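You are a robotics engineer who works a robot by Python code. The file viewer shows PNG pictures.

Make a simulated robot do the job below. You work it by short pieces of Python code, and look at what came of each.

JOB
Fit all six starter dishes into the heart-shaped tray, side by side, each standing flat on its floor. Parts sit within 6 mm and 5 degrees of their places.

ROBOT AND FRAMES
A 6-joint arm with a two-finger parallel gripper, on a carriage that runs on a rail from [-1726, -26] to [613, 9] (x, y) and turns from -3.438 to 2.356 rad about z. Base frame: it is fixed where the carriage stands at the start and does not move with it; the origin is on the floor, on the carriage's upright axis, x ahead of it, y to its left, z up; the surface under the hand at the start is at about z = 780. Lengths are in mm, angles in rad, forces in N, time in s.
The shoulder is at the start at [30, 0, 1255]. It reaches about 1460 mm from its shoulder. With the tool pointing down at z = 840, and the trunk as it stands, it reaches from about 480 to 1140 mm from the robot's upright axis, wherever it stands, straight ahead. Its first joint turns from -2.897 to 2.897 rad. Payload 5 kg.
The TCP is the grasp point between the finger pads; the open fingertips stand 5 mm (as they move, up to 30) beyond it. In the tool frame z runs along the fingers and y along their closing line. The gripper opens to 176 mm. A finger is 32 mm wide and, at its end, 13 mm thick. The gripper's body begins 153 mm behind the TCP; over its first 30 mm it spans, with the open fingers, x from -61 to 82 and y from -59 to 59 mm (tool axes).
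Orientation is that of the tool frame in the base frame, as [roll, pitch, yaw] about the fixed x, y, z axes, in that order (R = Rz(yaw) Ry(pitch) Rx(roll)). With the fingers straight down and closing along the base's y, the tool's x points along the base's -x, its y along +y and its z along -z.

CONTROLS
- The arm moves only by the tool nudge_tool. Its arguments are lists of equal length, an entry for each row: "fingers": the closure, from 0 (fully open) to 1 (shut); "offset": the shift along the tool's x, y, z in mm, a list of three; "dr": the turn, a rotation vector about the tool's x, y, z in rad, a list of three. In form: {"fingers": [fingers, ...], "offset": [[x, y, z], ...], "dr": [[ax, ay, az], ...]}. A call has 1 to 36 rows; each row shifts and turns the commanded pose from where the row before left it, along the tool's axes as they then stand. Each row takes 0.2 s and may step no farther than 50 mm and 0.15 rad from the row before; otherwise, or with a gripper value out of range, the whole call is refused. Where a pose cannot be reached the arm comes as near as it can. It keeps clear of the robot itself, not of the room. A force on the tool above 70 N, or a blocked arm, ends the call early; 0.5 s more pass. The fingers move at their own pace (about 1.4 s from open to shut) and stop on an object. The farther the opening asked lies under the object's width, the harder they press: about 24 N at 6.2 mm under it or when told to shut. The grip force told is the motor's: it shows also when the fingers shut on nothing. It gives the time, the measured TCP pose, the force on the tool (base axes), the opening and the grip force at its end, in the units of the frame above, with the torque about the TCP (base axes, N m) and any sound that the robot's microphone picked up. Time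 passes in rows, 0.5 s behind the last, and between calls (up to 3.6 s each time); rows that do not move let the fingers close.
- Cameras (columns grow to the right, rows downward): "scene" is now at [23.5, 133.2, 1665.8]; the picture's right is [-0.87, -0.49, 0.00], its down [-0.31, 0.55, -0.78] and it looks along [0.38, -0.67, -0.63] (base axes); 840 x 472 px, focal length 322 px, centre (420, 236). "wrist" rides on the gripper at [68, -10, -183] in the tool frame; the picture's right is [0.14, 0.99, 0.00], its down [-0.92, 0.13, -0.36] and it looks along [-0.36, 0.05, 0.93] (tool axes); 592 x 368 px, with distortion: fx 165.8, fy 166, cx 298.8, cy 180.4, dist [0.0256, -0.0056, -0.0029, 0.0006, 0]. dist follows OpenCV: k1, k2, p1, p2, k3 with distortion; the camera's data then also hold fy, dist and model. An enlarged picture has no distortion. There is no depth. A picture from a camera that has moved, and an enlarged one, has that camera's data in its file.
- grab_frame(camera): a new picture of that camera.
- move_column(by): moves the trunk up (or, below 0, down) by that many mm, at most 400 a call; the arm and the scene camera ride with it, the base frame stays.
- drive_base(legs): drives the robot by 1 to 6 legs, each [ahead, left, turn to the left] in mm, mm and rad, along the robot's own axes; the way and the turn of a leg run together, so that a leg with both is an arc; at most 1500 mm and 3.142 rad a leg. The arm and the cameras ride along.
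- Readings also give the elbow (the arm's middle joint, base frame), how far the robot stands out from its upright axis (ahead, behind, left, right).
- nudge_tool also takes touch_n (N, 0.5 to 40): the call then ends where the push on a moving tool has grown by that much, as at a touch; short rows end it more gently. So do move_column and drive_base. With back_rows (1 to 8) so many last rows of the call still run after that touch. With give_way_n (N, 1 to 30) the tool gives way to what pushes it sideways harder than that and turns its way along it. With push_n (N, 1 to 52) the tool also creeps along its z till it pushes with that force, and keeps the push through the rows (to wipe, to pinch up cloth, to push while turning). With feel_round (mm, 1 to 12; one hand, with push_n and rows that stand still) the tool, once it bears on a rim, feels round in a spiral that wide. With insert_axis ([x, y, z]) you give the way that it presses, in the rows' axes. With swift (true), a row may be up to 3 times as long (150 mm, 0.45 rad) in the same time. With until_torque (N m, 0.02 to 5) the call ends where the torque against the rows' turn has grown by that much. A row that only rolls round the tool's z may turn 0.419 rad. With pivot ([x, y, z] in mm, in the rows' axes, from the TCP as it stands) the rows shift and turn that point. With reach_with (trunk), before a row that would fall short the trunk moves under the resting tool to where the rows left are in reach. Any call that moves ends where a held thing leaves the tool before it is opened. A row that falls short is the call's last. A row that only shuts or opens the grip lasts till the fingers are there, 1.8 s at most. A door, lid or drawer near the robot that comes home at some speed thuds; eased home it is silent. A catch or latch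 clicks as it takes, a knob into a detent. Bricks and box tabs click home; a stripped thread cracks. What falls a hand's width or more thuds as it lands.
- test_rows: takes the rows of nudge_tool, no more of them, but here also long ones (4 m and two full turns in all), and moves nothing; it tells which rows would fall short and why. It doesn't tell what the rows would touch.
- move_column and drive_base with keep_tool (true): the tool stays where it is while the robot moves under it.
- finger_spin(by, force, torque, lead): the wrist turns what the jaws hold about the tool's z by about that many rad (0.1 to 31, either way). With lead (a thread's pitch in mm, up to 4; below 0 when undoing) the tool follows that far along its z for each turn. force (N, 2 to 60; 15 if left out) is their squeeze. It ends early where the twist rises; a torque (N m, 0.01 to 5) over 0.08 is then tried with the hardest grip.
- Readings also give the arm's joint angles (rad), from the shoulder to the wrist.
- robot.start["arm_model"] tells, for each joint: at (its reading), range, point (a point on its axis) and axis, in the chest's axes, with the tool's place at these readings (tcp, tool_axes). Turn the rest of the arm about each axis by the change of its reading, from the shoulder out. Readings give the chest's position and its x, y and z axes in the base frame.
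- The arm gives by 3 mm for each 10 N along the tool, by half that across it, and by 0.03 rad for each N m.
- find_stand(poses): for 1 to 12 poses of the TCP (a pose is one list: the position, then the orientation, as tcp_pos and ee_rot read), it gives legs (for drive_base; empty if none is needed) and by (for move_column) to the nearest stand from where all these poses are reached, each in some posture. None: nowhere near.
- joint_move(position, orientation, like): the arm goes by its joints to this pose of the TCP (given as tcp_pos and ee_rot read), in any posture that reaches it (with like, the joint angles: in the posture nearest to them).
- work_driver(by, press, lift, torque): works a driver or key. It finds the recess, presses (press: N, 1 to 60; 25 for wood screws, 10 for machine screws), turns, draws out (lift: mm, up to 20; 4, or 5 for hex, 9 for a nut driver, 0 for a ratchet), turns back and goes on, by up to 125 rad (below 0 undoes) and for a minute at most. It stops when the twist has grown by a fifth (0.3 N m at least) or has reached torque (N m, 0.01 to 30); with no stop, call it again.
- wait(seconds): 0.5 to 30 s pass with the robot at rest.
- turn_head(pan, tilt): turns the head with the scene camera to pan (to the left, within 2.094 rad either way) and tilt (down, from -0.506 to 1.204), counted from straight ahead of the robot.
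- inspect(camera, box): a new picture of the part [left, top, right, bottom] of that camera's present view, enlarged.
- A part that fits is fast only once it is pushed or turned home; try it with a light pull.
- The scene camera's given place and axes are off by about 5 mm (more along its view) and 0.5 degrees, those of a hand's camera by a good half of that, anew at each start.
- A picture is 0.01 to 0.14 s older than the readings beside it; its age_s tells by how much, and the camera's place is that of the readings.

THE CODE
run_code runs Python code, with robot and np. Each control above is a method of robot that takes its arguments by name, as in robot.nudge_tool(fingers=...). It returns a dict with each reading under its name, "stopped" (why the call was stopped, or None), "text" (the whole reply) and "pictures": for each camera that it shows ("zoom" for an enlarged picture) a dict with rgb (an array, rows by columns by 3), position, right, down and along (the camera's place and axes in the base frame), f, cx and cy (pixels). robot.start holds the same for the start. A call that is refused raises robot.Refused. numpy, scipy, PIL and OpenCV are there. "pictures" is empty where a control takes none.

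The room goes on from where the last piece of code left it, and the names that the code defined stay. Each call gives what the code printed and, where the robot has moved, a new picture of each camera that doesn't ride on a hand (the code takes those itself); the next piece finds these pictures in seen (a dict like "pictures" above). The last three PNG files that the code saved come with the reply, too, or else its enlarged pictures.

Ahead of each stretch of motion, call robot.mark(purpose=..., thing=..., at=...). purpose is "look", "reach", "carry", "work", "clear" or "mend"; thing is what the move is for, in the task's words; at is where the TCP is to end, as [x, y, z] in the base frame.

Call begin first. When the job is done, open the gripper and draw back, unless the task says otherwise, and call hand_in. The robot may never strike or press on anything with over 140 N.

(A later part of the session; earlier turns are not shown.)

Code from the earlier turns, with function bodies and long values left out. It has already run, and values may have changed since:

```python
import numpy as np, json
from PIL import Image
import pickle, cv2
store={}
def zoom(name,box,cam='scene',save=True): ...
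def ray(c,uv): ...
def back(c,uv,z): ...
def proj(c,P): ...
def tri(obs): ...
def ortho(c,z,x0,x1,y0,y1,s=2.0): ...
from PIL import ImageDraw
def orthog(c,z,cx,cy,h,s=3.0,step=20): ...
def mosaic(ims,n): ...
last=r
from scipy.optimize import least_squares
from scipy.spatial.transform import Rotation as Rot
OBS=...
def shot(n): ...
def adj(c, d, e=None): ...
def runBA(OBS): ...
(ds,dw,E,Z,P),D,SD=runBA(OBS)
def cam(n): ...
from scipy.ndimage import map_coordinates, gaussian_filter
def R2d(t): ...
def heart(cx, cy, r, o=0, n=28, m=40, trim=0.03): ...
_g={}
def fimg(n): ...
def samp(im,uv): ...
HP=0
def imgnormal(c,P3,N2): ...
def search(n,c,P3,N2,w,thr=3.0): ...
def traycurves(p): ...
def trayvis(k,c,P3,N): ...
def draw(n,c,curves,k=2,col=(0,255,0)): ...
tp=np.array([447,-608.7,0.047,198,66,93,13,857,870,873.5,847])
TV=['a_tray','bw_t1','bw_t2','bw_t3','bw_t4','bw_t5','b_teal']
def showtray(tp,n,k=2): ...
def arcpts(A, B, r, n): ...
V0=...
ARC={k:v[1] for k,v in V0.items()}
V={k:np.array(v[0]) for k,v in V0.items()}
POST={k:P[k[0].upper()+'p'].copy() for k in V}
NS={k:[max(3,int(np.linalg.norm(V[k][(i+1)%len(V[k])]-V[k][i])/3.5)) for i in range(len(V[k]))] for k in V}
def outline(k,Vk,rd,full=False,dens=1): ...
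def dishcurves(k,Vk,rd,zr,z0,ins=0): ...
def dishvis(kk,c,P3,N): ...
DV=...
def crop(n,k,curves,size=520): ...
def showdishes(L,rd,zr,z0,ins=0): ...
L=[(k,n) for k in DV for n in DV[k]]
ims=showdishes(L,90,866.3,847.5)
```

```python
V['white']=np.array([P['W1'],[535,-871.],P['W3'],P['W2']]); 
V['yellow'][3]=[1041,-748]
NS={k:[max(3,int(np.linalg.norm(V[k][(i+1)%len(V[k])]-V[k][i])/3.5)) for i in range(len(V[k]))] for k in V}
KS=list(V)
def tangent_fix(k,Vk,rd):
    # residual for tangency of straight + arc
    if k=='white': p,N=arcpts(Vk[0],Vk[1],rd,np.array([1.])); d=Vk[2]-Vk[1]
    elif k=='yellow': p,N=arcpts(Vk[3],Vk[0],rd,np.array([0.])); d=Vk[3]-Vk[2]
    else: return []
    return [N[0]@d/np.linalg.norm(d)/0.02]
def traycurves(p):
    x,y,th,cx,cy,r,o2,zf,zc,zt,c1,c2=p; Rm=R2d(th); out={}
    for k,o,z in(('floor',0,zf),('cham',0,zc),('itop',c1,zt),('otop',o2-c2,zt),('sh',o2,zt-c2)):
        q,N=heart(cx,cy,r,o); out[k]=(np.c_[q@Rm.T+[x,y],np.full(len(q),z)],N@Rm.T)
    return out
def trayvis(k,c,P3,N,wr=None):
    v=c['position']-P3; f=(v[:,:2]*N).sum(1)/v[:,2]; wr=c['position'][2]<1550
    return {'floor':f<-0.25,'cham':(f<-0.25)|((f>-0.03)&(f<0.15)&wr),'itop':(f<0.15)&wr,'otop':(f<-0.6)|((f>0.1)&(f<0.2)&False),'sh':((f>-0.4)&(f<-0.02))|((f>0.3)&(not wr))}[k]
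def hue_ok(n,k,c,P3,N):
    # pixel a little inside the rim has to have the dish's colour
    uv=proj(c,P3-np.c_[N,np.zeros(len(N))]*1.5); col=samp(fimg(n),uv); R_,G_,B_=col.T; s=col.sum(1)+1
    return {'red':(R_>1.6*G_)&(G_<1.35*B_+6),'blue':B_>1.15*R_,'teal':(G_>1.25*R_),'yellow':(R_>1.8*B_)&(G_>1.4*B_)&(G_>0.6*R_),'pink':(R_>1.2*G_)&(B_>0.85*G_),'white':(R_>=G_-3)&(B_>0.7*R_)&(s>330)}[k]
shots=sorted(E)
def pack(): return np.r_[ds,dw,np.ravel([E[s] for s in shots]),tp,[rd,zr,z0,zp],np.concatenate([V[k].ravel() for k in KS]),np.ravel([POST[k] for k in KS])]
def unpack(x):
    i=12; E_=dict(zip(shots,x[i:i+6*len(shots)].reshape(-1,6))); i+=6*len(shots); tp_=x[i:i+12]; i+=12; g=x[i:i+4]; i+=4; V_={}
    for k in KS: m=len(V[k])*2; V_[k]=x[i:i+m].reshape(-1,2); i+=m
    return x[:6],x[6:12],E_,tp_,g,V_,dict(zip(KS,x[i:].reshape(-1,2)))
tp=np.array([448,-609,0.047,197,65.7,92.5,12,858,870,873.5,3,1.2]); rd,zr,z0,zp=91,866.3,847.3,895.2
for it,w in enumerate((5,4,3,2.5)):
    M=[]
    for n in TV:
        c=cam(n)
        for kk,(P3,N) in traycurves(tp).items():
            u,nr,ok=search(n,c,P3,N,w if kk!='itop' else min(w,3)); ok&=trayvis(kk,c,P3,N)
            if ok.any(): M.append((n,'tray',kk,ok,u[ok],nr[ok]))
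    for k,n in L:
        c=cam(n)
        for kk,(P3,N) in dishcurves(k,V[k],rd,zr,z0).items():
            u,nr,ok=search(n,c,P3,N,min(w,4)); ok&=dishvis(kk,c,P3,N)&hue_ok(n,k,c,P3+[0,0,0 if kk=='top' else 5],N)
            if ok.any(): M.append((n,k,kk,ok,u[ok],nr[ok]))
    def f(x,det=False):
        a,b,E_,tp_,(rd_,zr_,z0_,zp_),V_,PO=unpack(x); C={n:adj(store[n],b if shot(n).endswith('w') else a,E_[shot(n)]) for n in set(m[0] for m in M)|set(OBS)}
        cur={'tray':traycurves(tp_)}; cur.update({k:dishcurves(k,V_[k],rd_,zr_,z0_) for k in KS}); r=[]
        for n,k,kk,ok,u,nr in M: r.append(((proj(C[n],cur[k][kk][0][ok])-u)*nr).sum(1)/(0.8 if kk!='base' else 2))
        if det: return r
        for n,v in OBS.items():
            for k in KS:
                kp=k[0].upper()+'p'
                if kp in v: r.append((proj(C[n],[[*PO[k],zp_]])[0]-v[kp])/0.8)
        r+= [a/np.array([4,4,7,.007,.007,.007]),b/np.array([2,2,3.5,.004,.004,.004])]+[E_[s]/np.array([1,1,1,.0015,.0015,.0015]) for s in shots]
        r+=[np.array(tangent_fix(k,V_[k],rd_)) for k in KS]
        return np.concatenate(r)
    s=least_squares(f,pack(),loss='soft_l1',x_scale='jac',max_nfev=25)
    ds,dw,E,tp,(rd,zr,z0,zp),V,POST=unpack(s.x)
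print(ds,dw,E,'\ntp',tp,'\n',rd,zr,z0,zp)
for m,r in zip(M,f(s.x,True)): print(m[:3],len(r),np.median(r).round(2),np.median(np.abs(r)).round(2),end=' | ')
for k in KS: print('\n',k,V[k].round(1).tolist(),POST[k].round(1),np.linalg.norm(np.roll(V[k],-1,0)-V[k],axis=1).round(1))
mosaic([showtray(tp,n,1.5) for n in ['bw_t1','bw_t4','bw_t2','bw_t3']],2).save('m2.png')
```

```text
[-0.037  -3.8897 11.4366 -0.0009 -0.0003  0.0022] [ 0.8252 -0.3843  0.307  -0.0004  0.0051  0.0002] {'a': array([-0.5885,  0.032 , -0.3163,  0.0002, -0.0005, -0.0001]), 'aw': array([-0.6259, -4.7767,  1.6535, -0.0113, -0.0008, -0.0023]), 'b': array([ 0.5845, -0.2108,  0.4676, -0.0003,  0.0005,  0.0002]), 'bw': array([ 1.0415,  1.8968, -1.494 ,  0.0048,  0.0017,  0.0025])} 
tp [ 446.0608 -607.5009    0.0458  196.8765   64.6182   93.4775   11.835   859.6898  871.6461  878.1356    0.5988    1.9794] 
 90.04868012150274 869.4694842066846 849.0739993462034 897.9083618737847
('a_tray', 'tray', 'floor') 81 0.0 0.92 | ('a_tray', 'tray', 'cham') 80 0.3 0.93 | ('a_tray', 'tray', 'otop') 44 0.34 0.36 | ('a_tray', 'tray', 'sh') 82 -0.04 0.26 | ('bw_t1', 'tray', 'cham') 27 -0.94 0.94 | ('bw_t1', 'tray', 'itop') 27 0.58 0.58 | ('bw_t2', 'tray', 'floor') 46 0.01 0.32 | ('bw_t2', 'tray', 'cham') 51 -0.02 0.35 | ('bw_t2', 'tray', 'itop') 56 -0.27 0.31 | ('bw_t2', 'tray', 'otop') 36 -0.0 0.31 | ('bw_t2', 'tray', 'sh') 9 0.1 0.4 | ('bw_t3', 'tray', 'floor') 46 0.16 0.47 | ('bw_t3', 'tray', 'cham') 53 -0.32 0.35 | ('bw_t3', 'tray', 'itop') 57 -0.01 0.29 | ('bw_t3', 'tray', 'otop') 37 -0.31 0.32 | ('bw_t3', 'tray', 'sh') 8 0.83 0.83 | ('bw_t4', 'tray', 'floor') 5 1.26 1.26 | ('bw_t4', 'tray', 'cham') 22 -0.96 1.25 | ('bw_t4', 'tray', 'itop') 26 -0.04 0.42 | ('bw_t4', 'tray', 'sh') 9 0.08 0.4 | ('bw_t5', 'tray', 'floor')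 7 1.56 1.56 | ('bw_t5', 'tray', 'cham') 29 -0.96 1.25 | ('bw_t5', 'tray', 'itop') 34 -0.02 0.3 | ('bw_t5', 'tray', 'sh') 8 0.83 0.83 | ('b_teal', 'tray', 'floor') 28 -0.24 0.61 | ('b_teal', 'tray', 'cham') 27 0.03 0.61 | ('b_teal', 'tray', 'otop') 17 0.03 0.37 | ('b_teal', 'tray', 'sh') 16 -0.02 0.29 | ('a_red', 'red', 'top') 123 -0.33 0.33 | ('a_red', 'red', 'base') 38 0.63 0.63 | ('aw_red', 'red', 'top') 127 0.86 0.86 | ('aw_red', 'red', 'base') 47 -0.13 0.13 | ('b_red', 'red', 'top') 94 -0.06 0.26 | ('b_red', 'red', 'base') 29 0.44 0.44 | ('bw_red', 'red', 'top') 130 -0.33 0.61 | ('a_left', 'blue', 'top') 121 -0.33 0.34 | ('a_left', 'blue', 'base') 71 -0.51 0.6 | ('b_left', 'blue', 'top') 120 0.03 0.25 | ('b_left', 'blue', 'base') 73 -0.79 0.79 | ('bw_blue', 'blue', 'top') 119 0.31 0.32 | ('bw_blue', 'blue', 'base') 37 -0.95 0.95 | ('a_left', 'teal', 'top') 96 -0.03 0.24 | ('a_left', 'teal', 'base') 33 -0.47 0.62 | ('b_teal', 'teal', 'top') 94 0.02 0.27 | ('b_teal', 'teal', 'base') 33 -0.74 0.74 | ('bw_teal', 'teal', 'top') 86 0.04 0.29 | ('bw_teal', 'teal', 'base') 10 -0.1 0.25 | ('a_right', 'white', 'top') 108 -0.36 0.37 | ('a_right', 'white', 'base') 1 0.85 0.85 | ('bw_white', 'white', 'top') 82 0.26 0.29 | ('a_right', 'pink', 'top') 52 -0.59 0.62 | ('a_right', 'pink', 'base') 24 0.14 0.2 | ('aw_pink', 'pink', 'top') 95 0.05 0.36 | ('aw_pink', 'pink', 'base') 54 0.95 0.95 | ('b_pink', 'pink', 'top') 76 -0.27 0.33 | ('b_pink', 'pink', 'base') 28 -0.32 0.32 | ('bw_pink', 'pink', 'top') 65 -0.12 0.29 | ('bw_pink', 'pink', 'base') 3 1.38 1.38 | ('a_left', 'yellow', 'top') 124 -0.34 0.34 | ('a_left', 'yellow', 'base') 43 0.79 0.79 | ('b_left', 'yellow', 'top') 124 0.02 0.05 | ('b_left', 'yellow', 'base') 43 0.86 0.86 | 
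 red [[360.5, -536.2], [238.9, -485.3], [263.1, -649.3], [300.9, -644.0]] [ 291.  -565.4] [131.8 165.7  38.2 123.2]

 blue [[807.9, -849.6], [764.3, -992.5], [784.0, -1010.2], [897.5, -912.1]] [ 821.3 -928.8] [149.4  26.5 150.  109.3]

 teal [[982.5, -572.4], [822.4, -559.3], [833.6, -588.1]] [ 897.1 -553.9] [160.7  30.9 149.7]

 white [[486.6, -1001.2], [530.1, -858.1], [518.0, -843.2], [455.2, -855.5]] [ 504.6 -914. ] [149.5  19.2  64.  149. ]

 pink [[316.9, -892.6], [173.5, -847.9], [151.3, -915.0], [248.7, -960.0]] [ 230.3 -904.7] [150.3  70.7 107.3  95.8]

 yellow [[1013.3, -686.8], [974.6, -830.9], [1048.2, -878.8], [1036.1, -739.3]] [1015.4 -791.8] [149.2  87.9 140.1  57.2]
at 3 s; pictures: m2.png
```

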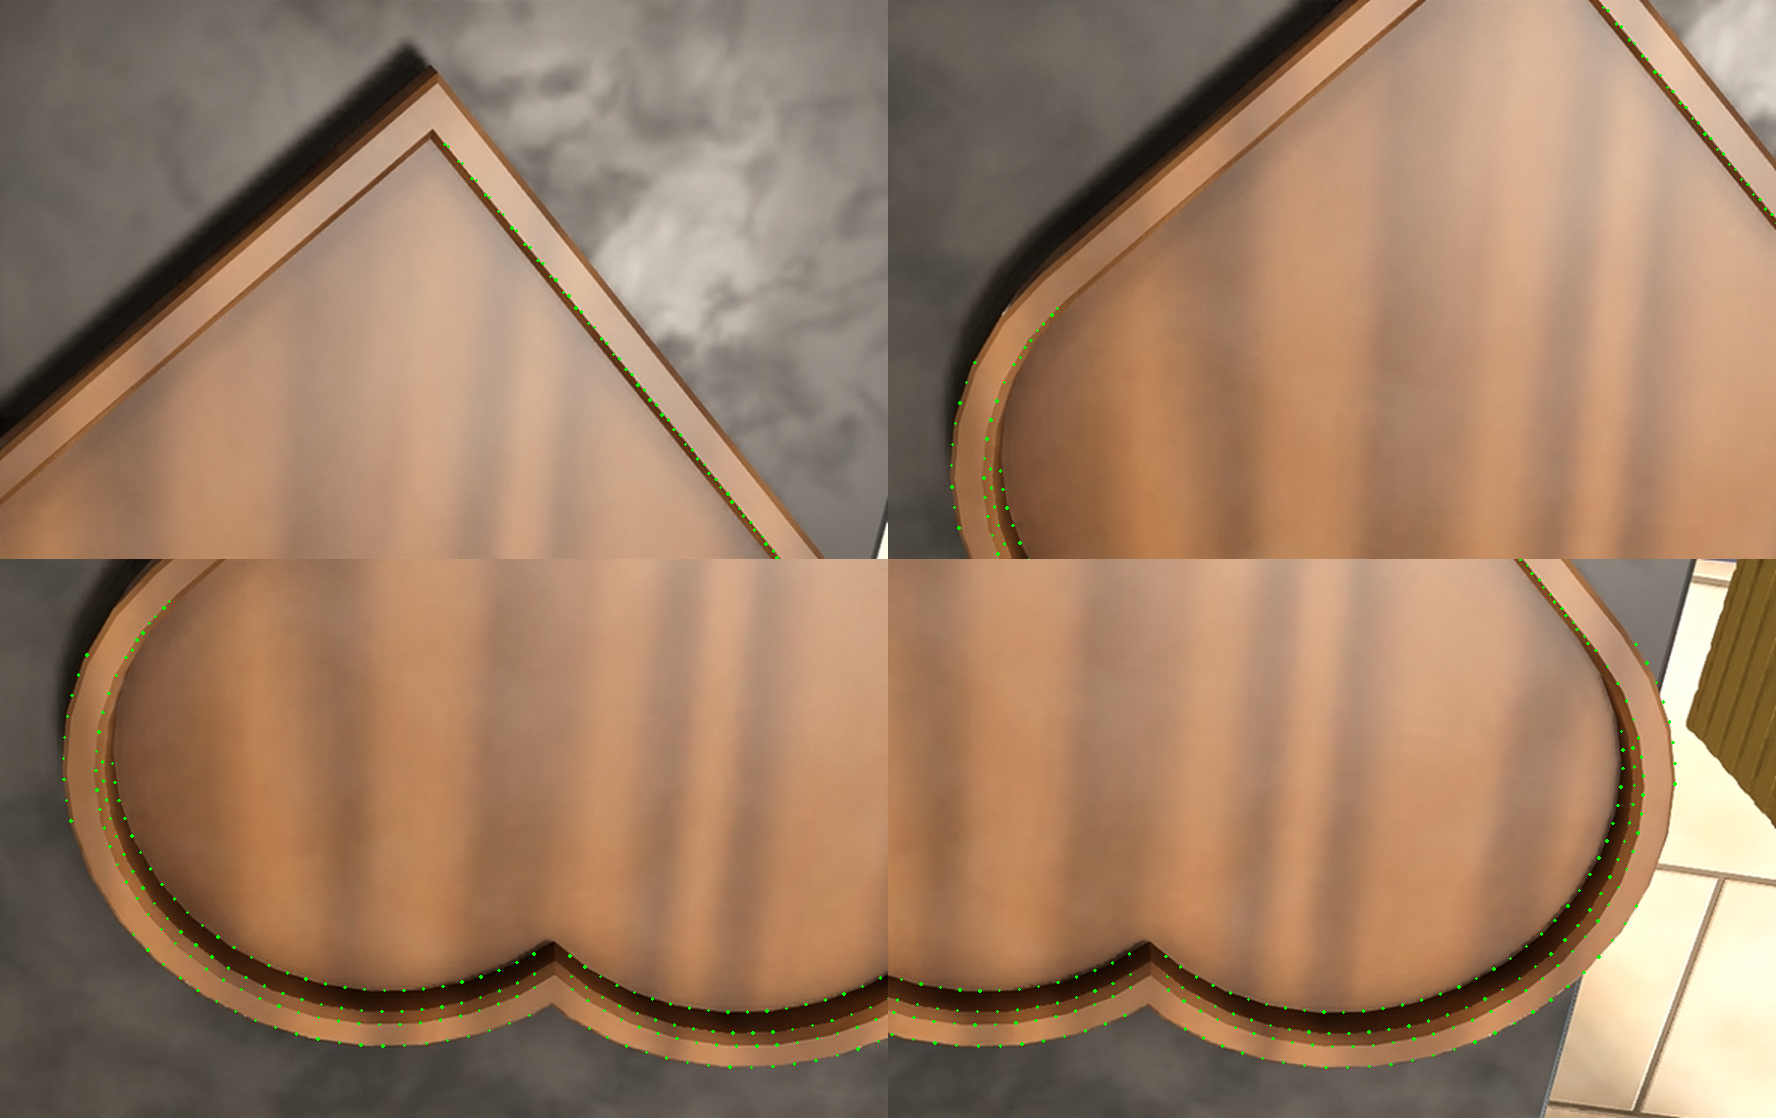

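```python
def rob(r): return np.sign(r)*np.sqrt(2*(np.sqrt(1+r*r)-1))
def f2(x):
    r=f(x,True); a,b,E_,tp_,(rd_,zr_,z0_,zp_),V_,PO=unpack(x)
    r=[rob(q)*min(1,np.sqrt(5/len(q))) for q in r]
    for n,v in OBS.items():
        c=adj(store[n],b if shot(n).endswith('w') else a,E_[shot(n)])
        for k in KS:
            kp=k[0].upper()+'p'
            if kp in v: r.append((proj(c,[[*PO[k],zp_]])[0]-v[kp])/0.9)
    r+= [a/np.array([4,4,7,.007,.007,.007]),b/np.array([2,2,3.5,.004,.004,.004])]+[E_[s]/np.array([1,1,1,.0015,.0015,.0015]) for s in shots]
    r+=[np.array(tangent_fix(k,V_[k],rd_)) for k in KS]
    return np.concatenate(r)
s=least_squares(f2,pack(),x_scale='jac',max_nfev=40)
ds,dw,E,tp,(rd,zr,z0,zp),V,POST=unpack(s.x)
print(ds,dw,E,'\ntp',tp,'\n',rd,zr,z0,zp)
# dish shapes in own frame: origin at the post, axes as they now lie
SH={k:V[k]-POST[k] for k in KS}
def place(k,q,Vk=None): return (SH[k] if Vk is None else Vk)@R2d(q[2]).T+q[:2]
def hdist(p,cx,cy,r):
    # distance inside the heart from the wall
    x,y=p[:,0],np.abs(p[:,1]); dc=np.hypot(cx,cy); al=np.arctan2(cy,cx)+np.arcsin(r/dc); Lt=np.sqrt(dc*dc-r*r)
    t=x*np.cos(al)+y*np.sin(al); dl=x*np.sin(al)-y*np.cos(al)
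    return np.where(t<Lt,dl,r-np.hypot(x-cx,y-cy))
WALL=dict(red=[1,2],blue=[1],teal=[0],white=[0,1],pink=[3],yellow=[2,3])
ADJ=[('red',3,'yellow',1),('red',3,'blue',3),('red',0,'pink',1),('red',0,'white',2),('pink',0,'white',3),('pink',2,'blue',3),('pink',2,'teal',1),('yellow',0,'blue',0),('blue',2,'teal',2)]
def gaps(Q,hp):
    W={k:place(k,Q[k]) for k in KS}; gw={}; gd={}
    for k in KS:
        p,N,ids=outline(k,W[k],rd)
        for e in WALL[k]: q=p[ids==e]; gw[k,e]=hdist(q[np.linspace(0,len(q)-1,5).astype(int)],*hp)
    for a,i,b,j in ADJ:
        A0,A1=W[a][i],W[a][(i+1)%len(W[a])]; B0,B1=W[b][j],W[b][(j+1)%len(W[b])]
        La=np.linalg.norm(A1-A0); u=(A1-A0)/La; nn=np.array([u[1],-u[0]])
        t0,t1=(B1-A0)@u,(B0-A0)@u; d0,d1=(B1-A0)@nn,(B0-A0)@nn
        tt=np.array([max(t0,0),min(t1,La)]); gd[a,b]=d0+(d1-d0)*(tt-t0)/(t1-t0)
    return gw,gd
def init(k,i,j,A,B):
    d=SH[k][j]-SH[k][i]; e=np.array(B)-A; th=np.arctan2(e[1],e[0])-np.arctan2(d[1],d[0])
    return np.r_[np.array(A)-R2d(th)@SH[k][i],th]
Q=dict(red=init('red',2,3,(3,0),(30,-27)),pink=init('pink',3,2,(257,2),(152,-11)),yellow=init('yellow',2,1,(33,-30),(120,-19)),
 blue=init('blue',0,3,(123,-19),(230,-5)),teal=init('teal',2,1,(232,-5),(260,-2)))
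Wp=place('pink',Q['pink']); Q['white']=init('white',3,0,Wp[1],Wp[0])
def fq(x):
    Q_=dict(zip(KS,x[:18].reshape(6,3))); gw,gd=gaps(Q_,tp[3:6])
    return np.concatenate([(v-x[18])*0.7 for v in gw.values()]+[v-x[19] for v in gd.values()]+[[(x[18]-x[19])*0.3]])
sq=least_squares(fq,np.r_[np.ravel([Q[k] for k in KS]),2,2])
Q=dict(zip(KS,sq.x[:18].reshape(6,3))); print('gaps',sq.x[18:]); gw,gd=gaps(Q,tp[3:6])
for k,v in {**gw,**gd}.items(): print(k,v.round(1))
for k in KS: print(k,Q[k][:2].round(1),'turn deg',np.degrees((Q[k][2]+tp[2]+np.pi)%(2*np.pi)-np.pi).round(1),'world',(R2d(tp[2])@Q[k][:2]+tp[:2]).round(1),'from',POST[k].round(1))
im=Image.new('RGB',(1000,1050),'black'); d=ImageDraw.Draw(im); T=lambda p:[(30+3.2*x,525-3.2*y) for x,y in p]
d.line(T(heart(*tp[3:6],trim=0)[0]),fill='orange')
for k in KS:
    d.polygon(T(outline(k,place(k,Q[k]),rd,True)[0]),fill=k); x,y=T([Q[k][:2]])[0]; d.ellipse([x-25,y-25,x+25,y+25],outline='black')
im.save('m1.png')
```

```text
[ 1.0158 -1.4579  8.5481  0.0001 -0.001   0.0016] [ 0.8285  0.0156 -0.5135  0.0033  0.004   0.0009] {'a': array([ 0.186 ,  0.1213, -0.4974,  0.    , -0.0002, -0.    ]), 'aw': array([-0.3502, -0.041 ,  0.0567, -0.0002, -0.0009, -0.0006]), 'b': array([-0.1225, -0.2125,  0.6719, -0.    ,  0.0002,  0.0001]), 'bw': array([ 0.5573,  0.0449, -0.0986,  0.0007,  0.0014,  0.0007])} 
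tp [ 444.9031 -608.9377    0.0473  198.2401   64.694    94.0829   11.7654  856.1898  868.4447  875.1511    0.5253    2.0029] 
 90.67506745125696 866.5595033120015 846.3212508720643 895.397609773683
gaps [3.2317 1.1895]
('red', 1) [4.4 4.  3.6 3.2 2.7]
('red', 2) [3.4 3.2 3.1 2.9 2.7]
('blue', 1) [3.6 3.6 3.6 3.6 3.5]
('teal', 0) [3.4 3.2 3.  2.9 3. ]
('white', 0) [3.3 3.3 3.3 3.3 3.4]
('white', 1) [3.3 3.3 3.1 2.9 2.7]
('pink', 3) [3.3 3.2 3.2 3.2 3.1]
('yellow', 2) [3.5 3.3 3.1 2.9 2.7]
('yellow', 3) [2.7 2.9 3.2 3.4 3.8]
('red', 'yellow') [0.9 1.4]
('red', 'blue') [1.5 1.8]
('red', 'pink') [1.1 1.2]
('red', 'white') [1.3 1.3]
('pink', 'white') [1.2 1. ]
('pink', 'blue') [0.8 1.2]
('pink', 'teal') [1.5 1. ]
('yellow', 'blue') [0.7 1.1]
('blue', 'teal') [1.  0.9]
red [89.1 27.2] turn deg -51.4 world [ 532.6 -577.5] from [ 289.7 -566.3]
blue [184.5 -68.2] turn deg 44.1 world [ 632.5 -668.4] from [ 822.6 -931.3]
teal [250.7 -75. ] turn deg -101.0 world [ 698.8 -672. ] from [ 898.1 -554.4]
white [195.4 109.3] turn deg 94.7 world [ 634.9 -490.5] from [ 504.4 -916.4]
pink [217.2  38. ] turn deg 34.3 world [ 660.1 -560.7] from [ 229.3 -907.2]
yellow [114.6 -74. ] turn deg -137.6 world [ 562.9 -677.5] from [1017.5 -793.4]
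at 3 s; pictures: m1.png
```

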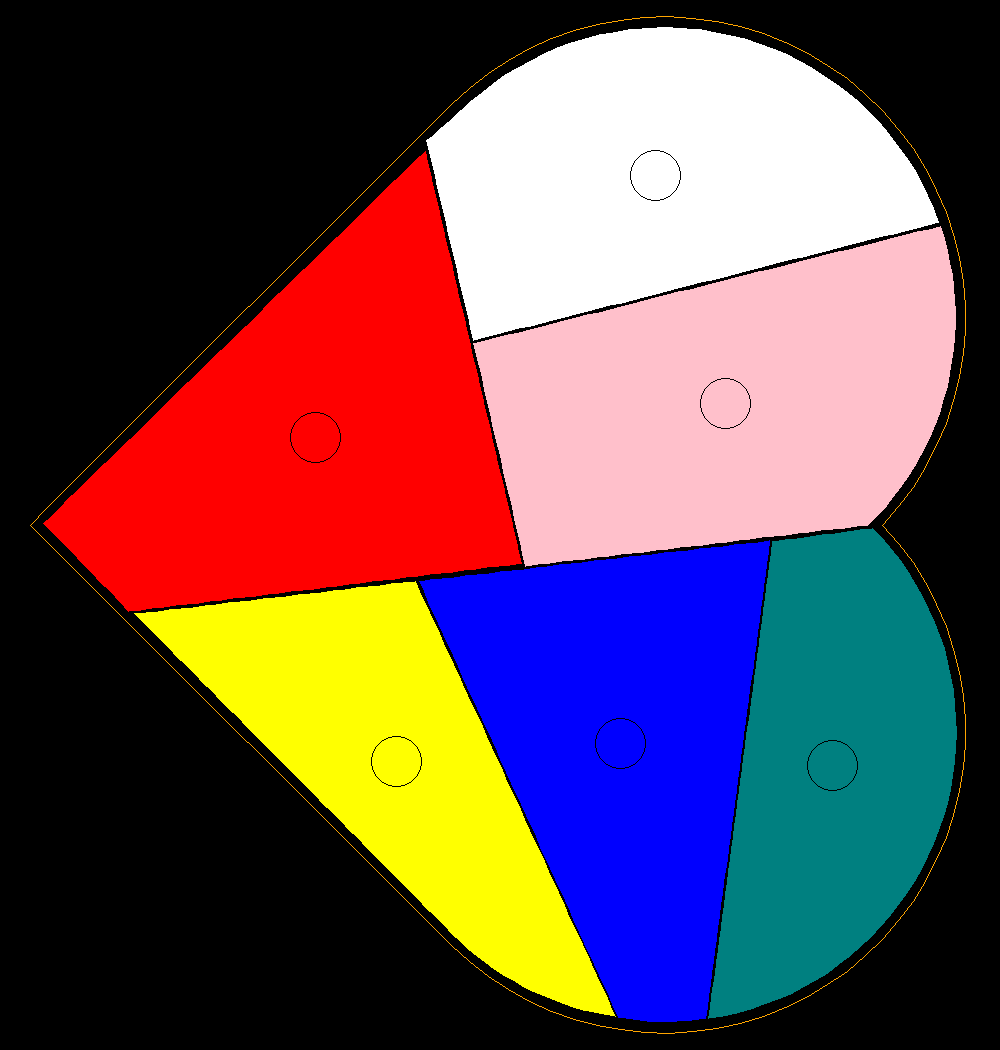

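```python
def Rtool(yaw): return Rot.from_euler('xyz',[np.pi,0,yaw]).as_matrix()
def meas(r): return np.array(r['tcp_pos']),Rot.from_euler('xyz',r['ee_rot']).as_matrix()
def yawof(Rm): return np.arctan2(Rm[1,0],Rm[0,0])
def rows_from(p0,R0,ps,Rs,fs):
    off=[];dr=[]; p,Rm=p0,R0
    for q,Rq in zip(ps,Rs):
        off.append((Rm.T@(q-p)).round(3).tolist()); dr.append(Rot.from_matrix(Rm.T@Rq).as_rotvec().round(5).tolist()); p,Rm=q,Rq
    return dict(fingers=[float(round(x,4)) for x in fs],offset=off,dr=dr)
def bez(C,t):
    C=[np.array(c,float) for c in C]
    while len(C)>1: C=[a*(1-t)+b*t for a,b in zip(C[:-1],C[1:])]
    return C[0]
def ease(n,a=0.25):
    t=(np.arange(n)+0.5)/n; v=np.minimum(1,np.minimum(t,1-t)/a+0.12); return np.cumsum(v)/v.sum()
def path(p0,R0,ctrl,dyaw,f0,f1,vmax=45,wmax=0.14,win=(0,1),fwin=(0,1),nmin=2):
    tt=np.linspace(0,1,300); pts=np.array([bez([p0]+ctrl,t) for t in tt]); sL=np.r_[0,np.cumsum(np.linalg.norm(np.diff(pts,axis=0),axis=1))]
    y0=yawof(R0); tilt=Rot.from_matrix(Rtool(y0).T@R0).as_rotvec()
    for n in range(nmin,37):
        u=ease(n); ps=np.stack([np.interp(u*sL[-1],sL,pts[:,k]) for k in range(3)],1)
        w=np.clip((u-win[0])/(win[1]-win[0]),0,1); ys=y0+dyaw*w
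        if np.linalg.norm(np.diff(np.r_[[p0],ps],axis=0),axis=1).max()<=vmax and np.abs(np.diff(np.r_[y0,ys])).max()<=wmax: break
    else: raise Exception('too long')
    Rs=[Rtool(y)@Rot.from_rotvec(tilt*(1-k)).as_matrix() for y,k in zip(ys,u)]
    fs=f0+(f1-f0)*np.clip((u-fwin[0])/(fwin[1]-fwin[0]),0,1)
    return list(ps),Rs,list(fs)
LOG=[]
def run(rows,goal=None,**kw):
    global last
    last=robot.nudge_tool(**rows,**kw); LOG.append(last)
    p,Rm=meas(last)
    print('rows',len(rows['fingers']),'stopped',last['stopped'],'tcp',p,'rot',last['ee_rot'],'yaw %.2f'%np.degrees(yawof(Rm)),'F',last['ft_force'],'T',last['torque'],'open',last['opening'],'grip',last['gripper_force'],'J',last['joint angles'], 'chest',last['chest position'], {k:v for k,v in last.items() if 'sound' in k or 'mean' in k})
    if goal is not None: print('  off goal',(p-goal).round(1))
    return last
FS=800.;BX=(-1.1,1.1,-1.0,0.6)
POSE={}
def shoot(name):
    W=int((BX[1]-BX[0])*FS);H=int((BX[3]-BX[2])*FS); acc=np.zeros((H,W,3),np.float32); ws=np.zeros((H,W),np.float32)
    X,Y=np.meshgrid((np.arange(W)/FS+BX[0]).astype(np.float32),(np.arange(H)/FS+BX[2]).astype(np.float32))
    for x in (105,195,285,375):
        for y in (4,73,142,211):
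            z=robot.inspect(camera='wrist',box=[x,y,x+118,y+75])['pictures']['zoom']; h,w=z['rgb'].shape[:2]
            u=X*z['f']+z['cx']-0.5; v=Y*z['f']+z['cy']-0.5
            wt=np.clip(np.minimum(np.minimum(u,w-1-u),np.minimum(v,h-1-v)),0,12).astype(np.float32)
            acc+=cv2.remap(z['rgb'],u.astype(np.float32),v.astype(np.float32),cv2.INTER_CUBIC)*wt[...,None]; ws+=wt
    c={k:z[k] for k in('position','right','down','along')}; c.update(f=FS,cx=-BX[0]*FS,cy=-BX[2]*FS,rgb=(acc/np.maximum(ws,1e-3)[...,None]).clip(0,255).astype(np.uint8))
    store[name+'_s']=c; POSE[name]=meas(last); return c
p0,R0=meas(last)
goal=np.array([*POST['red'],975.])
ps,Rs,fs=path(p0,R0,[[310,-575,1080],goal],0,0,0.74,fwin=(0,0.6))
rows=rows_from(p0,R0,ps,Rs,fs); print(robot.test_rows(**rows)['text'])
robot.mark(purpose='reach',thing='red starter dish',at=goal.tolist())
run(rows,goal)
c=shoot('c1w'); Image.fromarray(c['rgb']).save('w.png')
print({k:v for k,v in c.items() if k!='rgb'})
```

```text
every row is in reach
rows 7 stopped None tcp [ 289.4 -566.7  976.2] rot [3.138, -0.001, 3.131] yaw 179.39 F [-0.5, 0.2, -0.1] T [-0.04, 0.04, 0.04] open 45.5 grip 0.1 J [1.915, 0.653, 0.0, 2.187, -0.003, 0.305, -1.915] chest [474.4, 6.9, 1256.3] {}
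  off goal [-0.3 -0.4  1.2]
{'position': array([ 221.5, -575.5, 1157.9]), 'right': array([-0.1278,  0.9918,  0.0031]), 'down': array([0.9245, 0.118 , 0.3623]), 'along': array([ 0.3589,  0.0492, -0.9321]), 'f': 800.0, 'cx': 880.0000000000001, 'cy': 800.0}
at 5 s; pictures: scene, w.png
```

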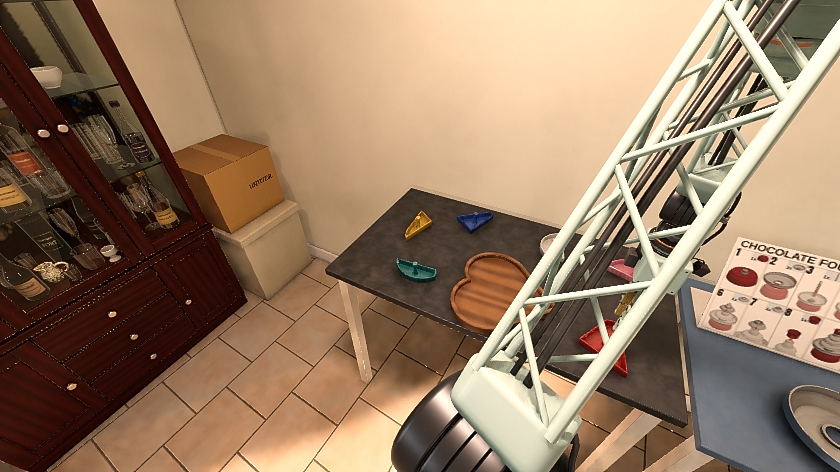

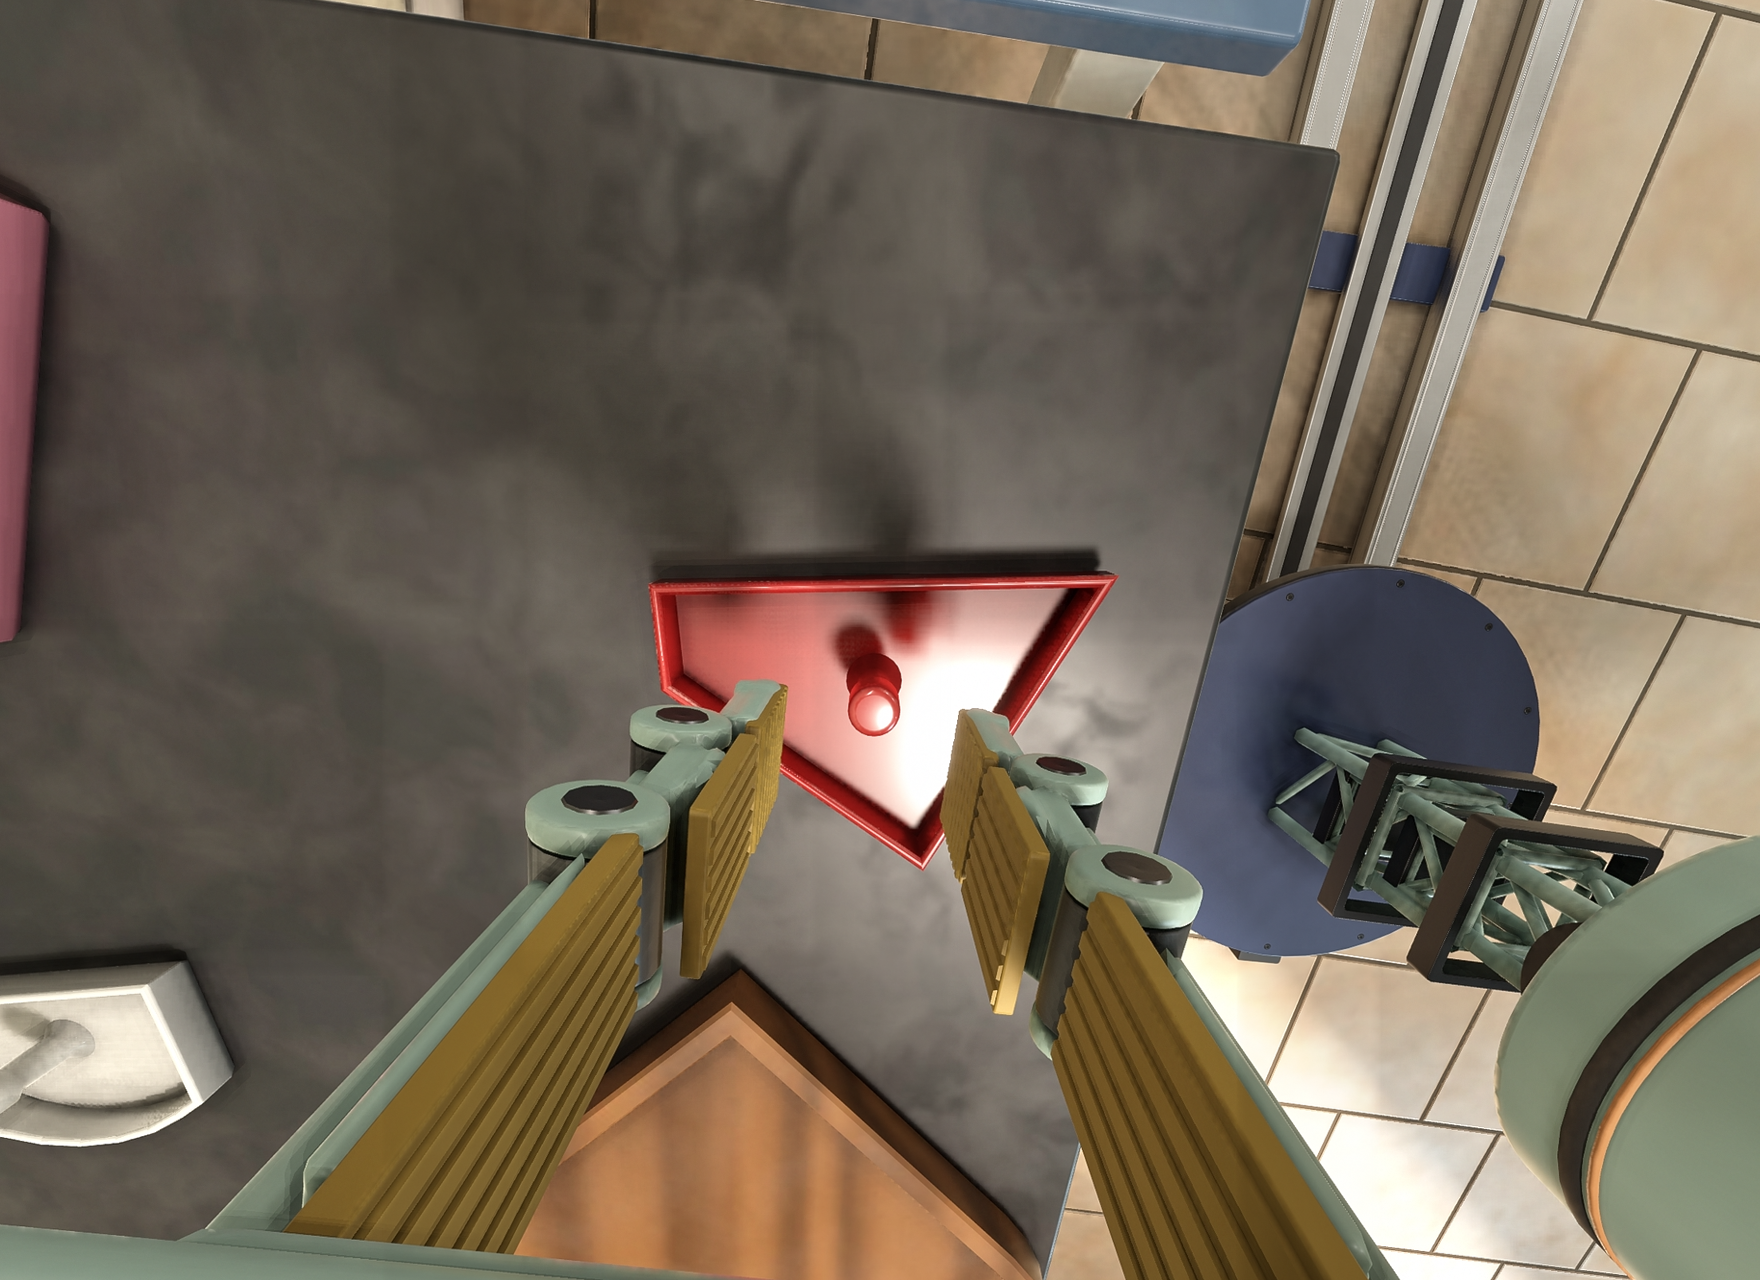

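```python
zoom('c1_grip',[570,262,710,341]); zoom('c1_tray',[430,245,570,324],save=False); zoom('c1_tray2',[430,265,570,344],save=False)
c=cam('c1w_s'); p,Rm=POSE['c1w']
print('cam in tool',Rm.T@(c['position']-p), Rm.T@(store['c1w_s']['position']-p))
o=Rm.T@(c['position']-p); a,b=(ray(c,[[787,686],[961,710]])@Rm)
for zt in (20,24,28,30,32): print(zt,(o+a*(zt-o[2])/a[2]).round(1),(o+b*(zt-o[2])/b[2]).round(1))
print('post',back(c,[875,712],zp),POST['red'])
cur=[P3[dishvis(kk,c,P3,N)] for kk,(P3,N) in dishcurves('red',V['red'],rd,zr,z0).items()]+[P3 for kk,(P3,N) in traycurves(tp).items() if kk in('otop','itop')]
draw('c1w_s',c,cur,2).crop((1100,1000,2400,2400)).save('m1.png')
```

```text
cam in tool [  68.2694   -8.0691 -182.1488] [  67.9846   -8.8661 -181.6651]
20 [ 19.  -24.5  20. ] [18.9 20.8 20. ]
24 [ 18.  -24.9  24. ] [17.9 21.4 24. ]
28 [ 17.  -25.2  28. ] [17.  21.9 28. ]
30 [ 16.5 -25.4  30. ] [16.5 22.2 30. ]
32 [ 16.  -25.5  32. ] [16.  22.5 32. ]
post [[ 289.9715 -565.601   895.3976]] [ 289.6688 -566.3294]
at 5 s; pictures: c1_grip.png, m1.png
```

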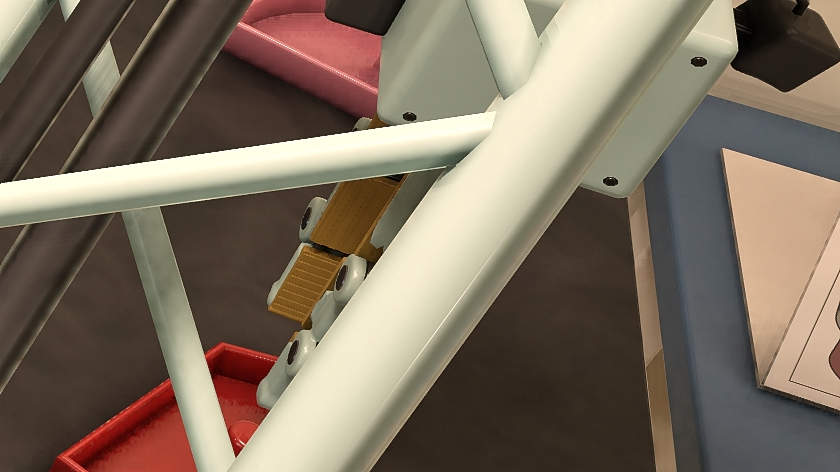

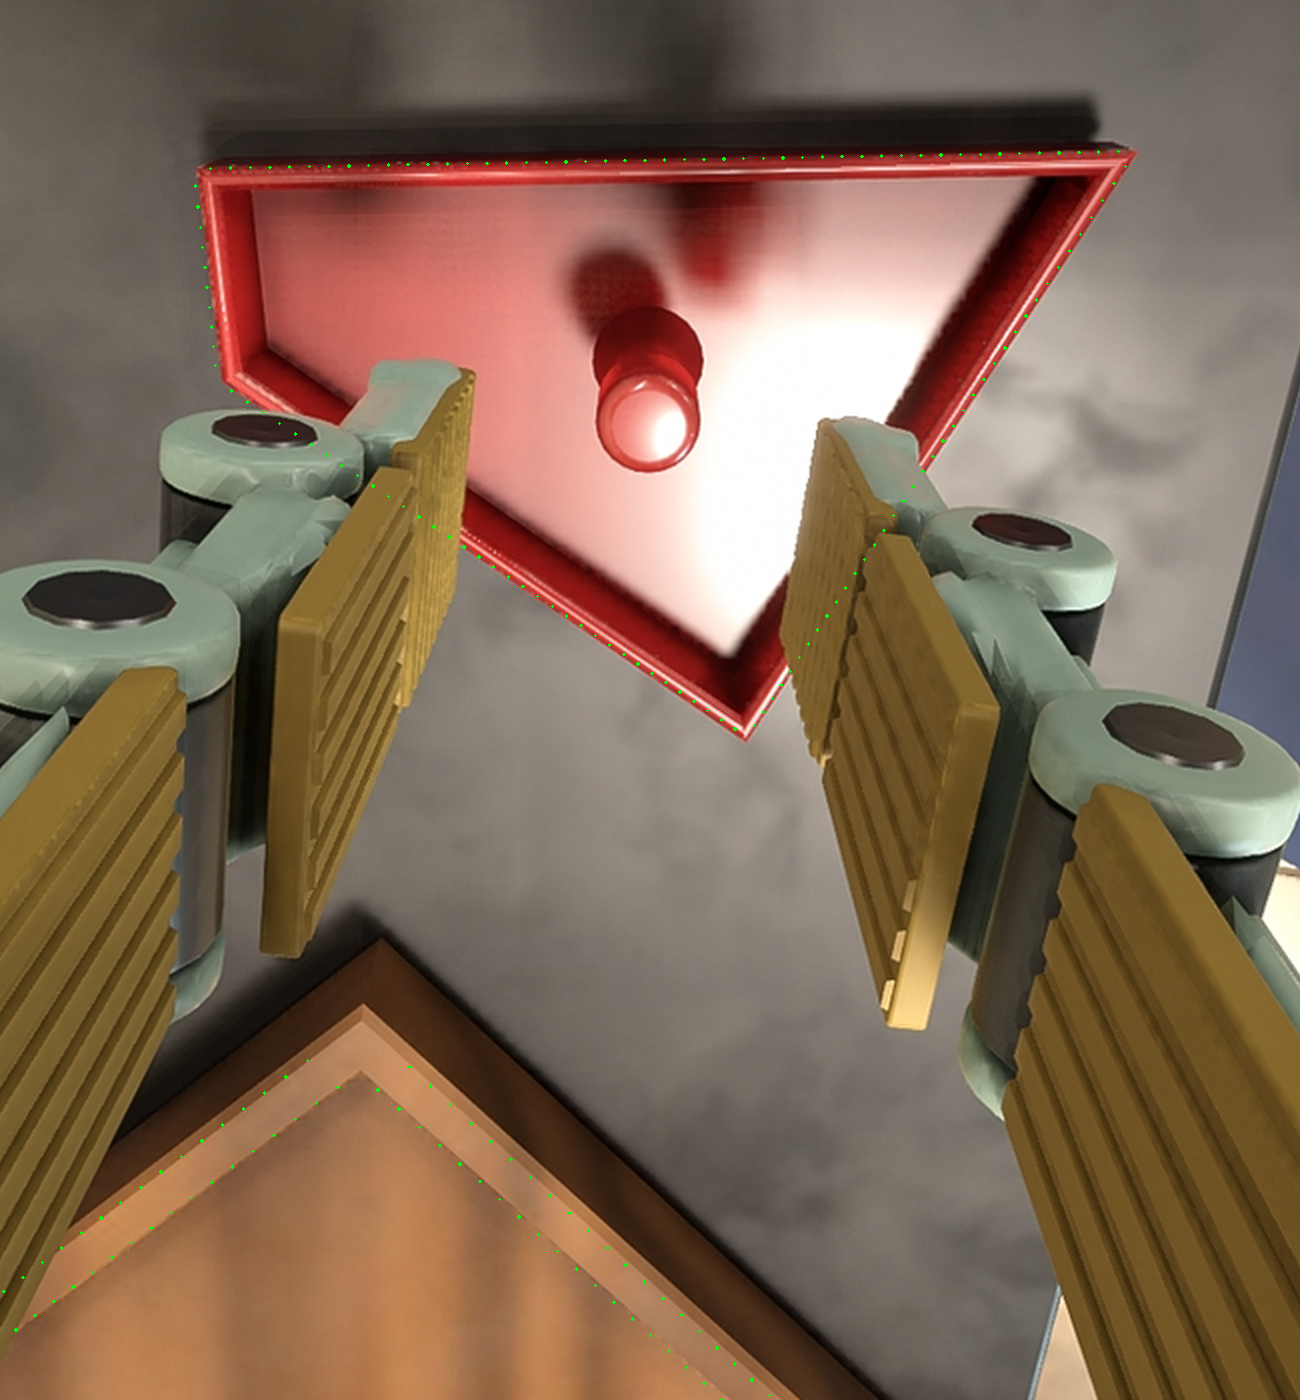

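```python
def cR(c): return np.array([c['right'],c['down'],c['along']]).T
Gcam=cR(c).T@(p+Rm@np.array([0,-1.6,19])-c['position'])
def Gw(c): return c['position']+cR(c)@Gcam
CMD=[ps[-1].copy(),Rs[-1].copy()]; FING=0.74
def go(ps,Rs,fs,**kw):
    global CMD,FING
    rows=rows_from(CMD[0],CMD[1],ps,Rs,fs); r=run(rows,ps[-1],**kw)
    if r['stopped'] is None: CMD=[np.array(ps[-1]),Rs[-1]]
    else: CMD=list(meas(r)); print(r['text'])
    FING=fs[-1]; return r
d=back(c,[875,712],zp)[0]-Gw(c); print(d)
goal=np.r_[CMD[0][:2]+d[:2],904.]
ps,Rs,fs=path(*CMD,[np.r_[goal[:2],950],goal],0,FING,0.80,vmax=25)
robot.mark(purpose='reach',thing='red starter dish',at=goal.tolist())
go(ps+[goal]*2,Rs+[Rs[-1]]*2,fs+[0.80,1.0])
c=shoot('c2w'); c=cam('c2w_s')
cur=[P3[dishvis(kk,c,P3,N)] for kk,(P3,N) in dishcurves('red',V['red'],rd,zr,z0).items()]
draw('c2w_s',c,cur,1.5).crop((700,700,2000,1700)).save('m1.png')
```

```text
[  0.6067   2.6304 -61.7968]
rows 6 stopped None tcp [ 289.8 -564.6  903. ] rot [3.139, -0.002, 3.131] yaw 179.39 F [0.9, 0.1, 0.4] T [0.01, 0.02, 0.0] open 18.0 grip 23.7 J [1.913, 0.766, 0.0, 2.201, -0.01, 0.175, -1.906] chest [474.2, 6.6, 1256.3] {'mean force': [0.14, -0.03, -0.38]}
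  off goal [-0.5 -0.9 -1. ]
at 7 s; pictures: scene, m1.png
```

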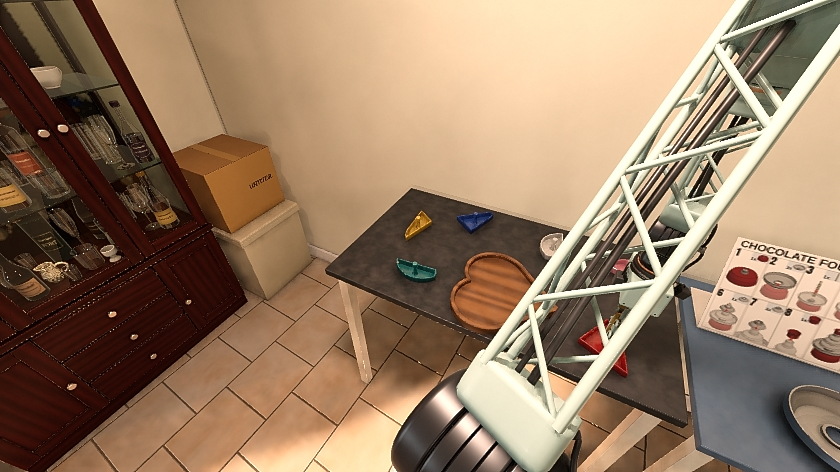

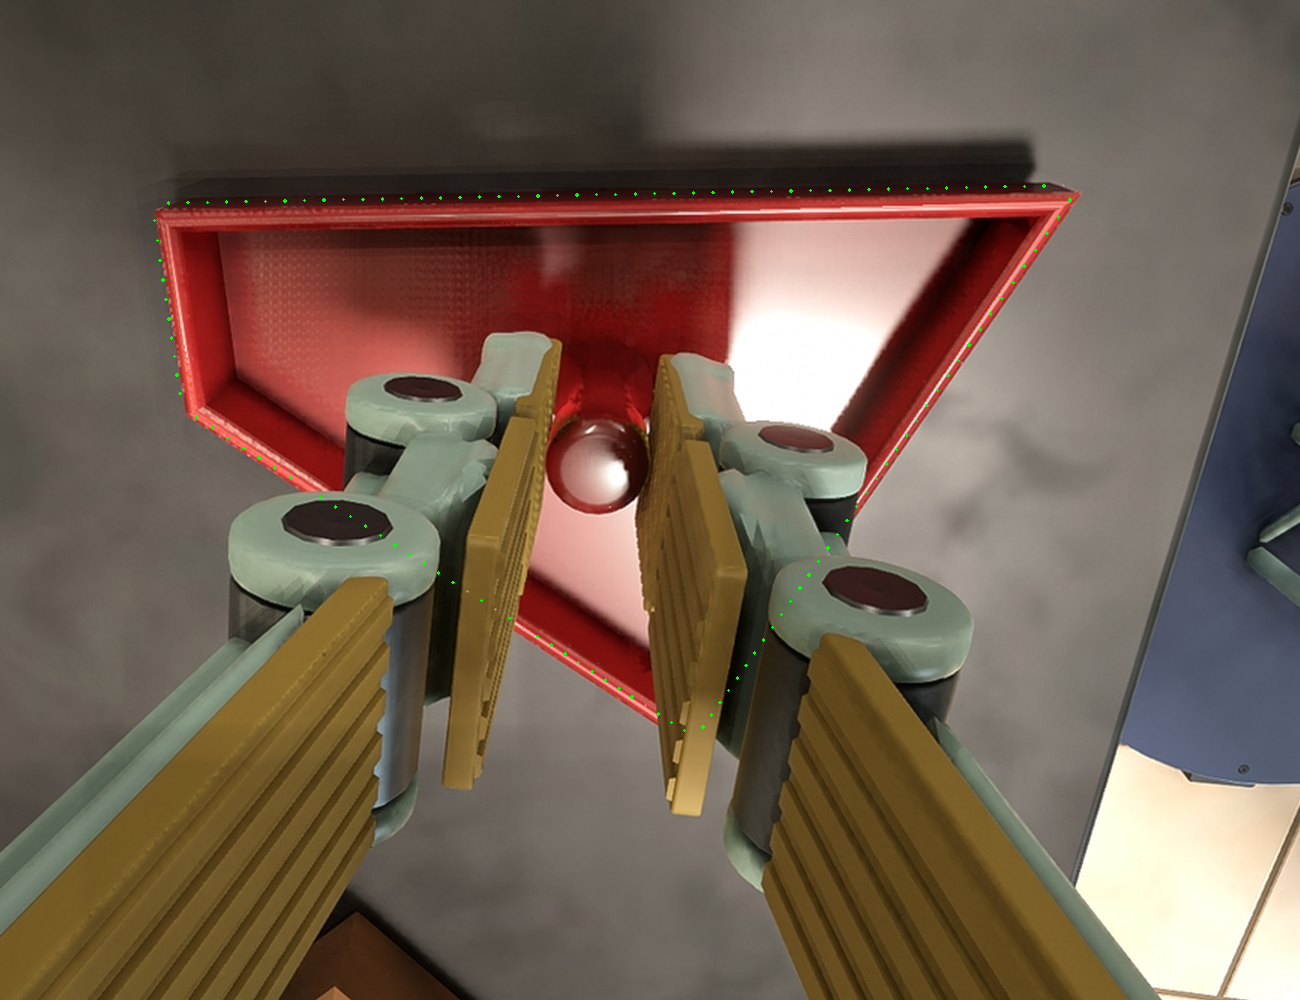

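```python
def fq2(x):
    Q_=dict(zip(KS,x[:18].reshape(6,3))); gw,gd=gaps(Q_,tp[3:6])
    return np.concatenate([(v-WG)*0.7 for v in gw.values()]+[(v-x[18])*0.6 for v in gd.values()])
WG=1.8
def layout(show=True):
    sq=least_squares(fq2,np.r_[np.ravel([Q[k] for k in KS]),2]); Qn=dict(zip(KS,sq.x[:18].reshape(6,3))); gw,gd=gaps(Qn,tp[3:6])
    if show:
        print({k:v.round(1).tolist() for k,v in {**gw,**gd}.items()}); print({k:(Qn[k]-Q[k]).round(3).tolist() for k in KS})
    return Qn
QT=layout()
FM=Image.new('L',(1760,1280),0); d_=ImageDraw.Draw(FM); S_=lambda L_:[((x+700)/1.5,(y+700)/1.5) for x,y in L_]
d_.polygon(S_([(478,328),(566,332),(548,500),(485,795),(420,800),(378,850),(130,1220),(-700,1220),(-700,1150),(-200,1100),(-10,870),(222,640),(222,525),(280,488),(342,485),(342,392),(400,368),(472,372)]),fill=255)
d_.polygon(S_([(655,348),(738,360),(750,420),(830,420),(872,455),(862,555),(940,570),(978,610),(965,690),(950,720),(1400,1220),(880,1220),(718,850),(668,820),(632,520)]),fill=255)
FM=cv2.dilate(np.array(FM),np.ones((11,11)))>0
def notgrip(n,uv,closed=True):
    im=fimg(n); ok=np.ones(len(uv),bool)
    if closed:
        i=np.clip(uv.round().astype(int),0,[1759,1279]); ok&=~FM[i[:,1],i[:,0]]&(uv[:,1]<1215)
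    else:
        for dx,dy in((0,0),(7,0),(-7,0),(0,7),(0,-7)):
            R_,G_,B_=samp(im,uv+[dx,dy]).T
            ok&=~((G_>R_+4)&(G_>B_)&(R_>0.6*G_)&(G_>70))
    return ok
def dish3(k,q):
    # q: x,y,th,z of rim,rx,ry
    p,N,ids=outline(k,SH[k],rd,dens=2); Rm=Rot.from_rotvec([q[4],q[5],0]).as_matrix()@Rot.from_rotvec([0,0,q[2]]).as_matrix()
    return np.c_[p,np.zeros(len(p))]@Rm.T+[q[0],q[1],q[3]],N@R2d(q[2]).T,ids
def facing(c,P3,N): v=c['position']-P3; return (v[:,:2]*N).sum(1)/v[:,2]
RIM=dict(o=0.0,i=3.0)
def rimpts(k,q):
    P3,N,ids=dish3(k,q); return P3,N,ids
def profile(n,c,P3,N,rng=5):
    s=np.arange(-rng,rng+.01,0.25); pts=P3[:,None]+s[None,:,None]*np.c_[N,np.zeros(len(N))][:,None]
    return s,samp(fimg(n),proj(c,pts.reshape(-1,3)).reshape(len(P3),len(s),2))
def strips(n,c,k,q,rng=8):
    P3,N,ids=dish3(k,q); s,pr=profile(n,c,P3,N,rng); im=pr.transpose(1,0,2)[::-1].clip(0,255).astype(np.uint8)
    im=cv2.resize(im,None,fx=5,fy=3,interpolation=cv2.INTER_NEAREST); h=im.shape[0]
    im[h//2,::6]=[0,255,0]; im[h//2+12,::18]=[0,255,255]; im[h//2-12,::18]=[0,255,255]
    for j in np.where(np.diff(ids))[0]: im[:,5*j+5]=255
    return Image.fromarray(im)
qr=np.r_[POST['red'],0,zr,0,0]
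ims=[strips(n,cam(n),'red',qr) for n in('c1w_s','c2w_s')]
mosaic(ims,1).save('m1.png')
im=store['c2w_s']['rgb'].copy(); im[FM]=im[FM]//2; Image.fromarray(im).resize((880,640)).save('m2.png')
```

```text
{('red', 1): [2.6, 2.4, 2.2, 2.0, 1.8], ('red', 2): [2.3, 2.2, 2.0, 1.9, 1.8], ('blue', 1): [2.2, 2.1, 2.1, 2.0, 2.0], ('teal', 0): [2.2, 1.3, 1.0, 1.3, 2.2], ('white', 0): [2.6, 2.0, 1.6, 1.6, 2.0], ('white', 1): [2.1, 2.0, 1.8, 1.7, 1.5], ('pink', 3): [2.5, 2.2, 2.0, 1.9, 1.9], ('yellow', 2): [2.0, 1.8, 1.6, 1.4, 1.2], ('yellow', 3): [1.2, 1.4, 1.7, 2.0, 2.4], ('red', 'yellow'): [2.2, 3.2], ('red', 'blue'): [3.4, 4.0], ('red', 'pink'): [3.6, 4.0], ('red', 'white'): [3.3, 3.5], ('pink', 'white'): [3.3, 2.7], ('pink', 'blue'): [2.2, 2.9], ('pink', 'teal'): [2.8, 2.6], ('yellow', 'blue'): [1.5, 2.5], ('blue', 'teal'): [2.1, 2.2]}
{'red': [-1.623, 0.317, 0.005], 'blue': [0.464, -1.448, -0.005], 'teal': [1.7, -1.201, -0.006], 'white': [-0.113, 1.755, 0.003], 'pink': [1.213, 0.123, 0.0], 'yellow': [-0.81, -1.258, -0.0]}
at 7 s; pictures: m1.png, m2.png
```

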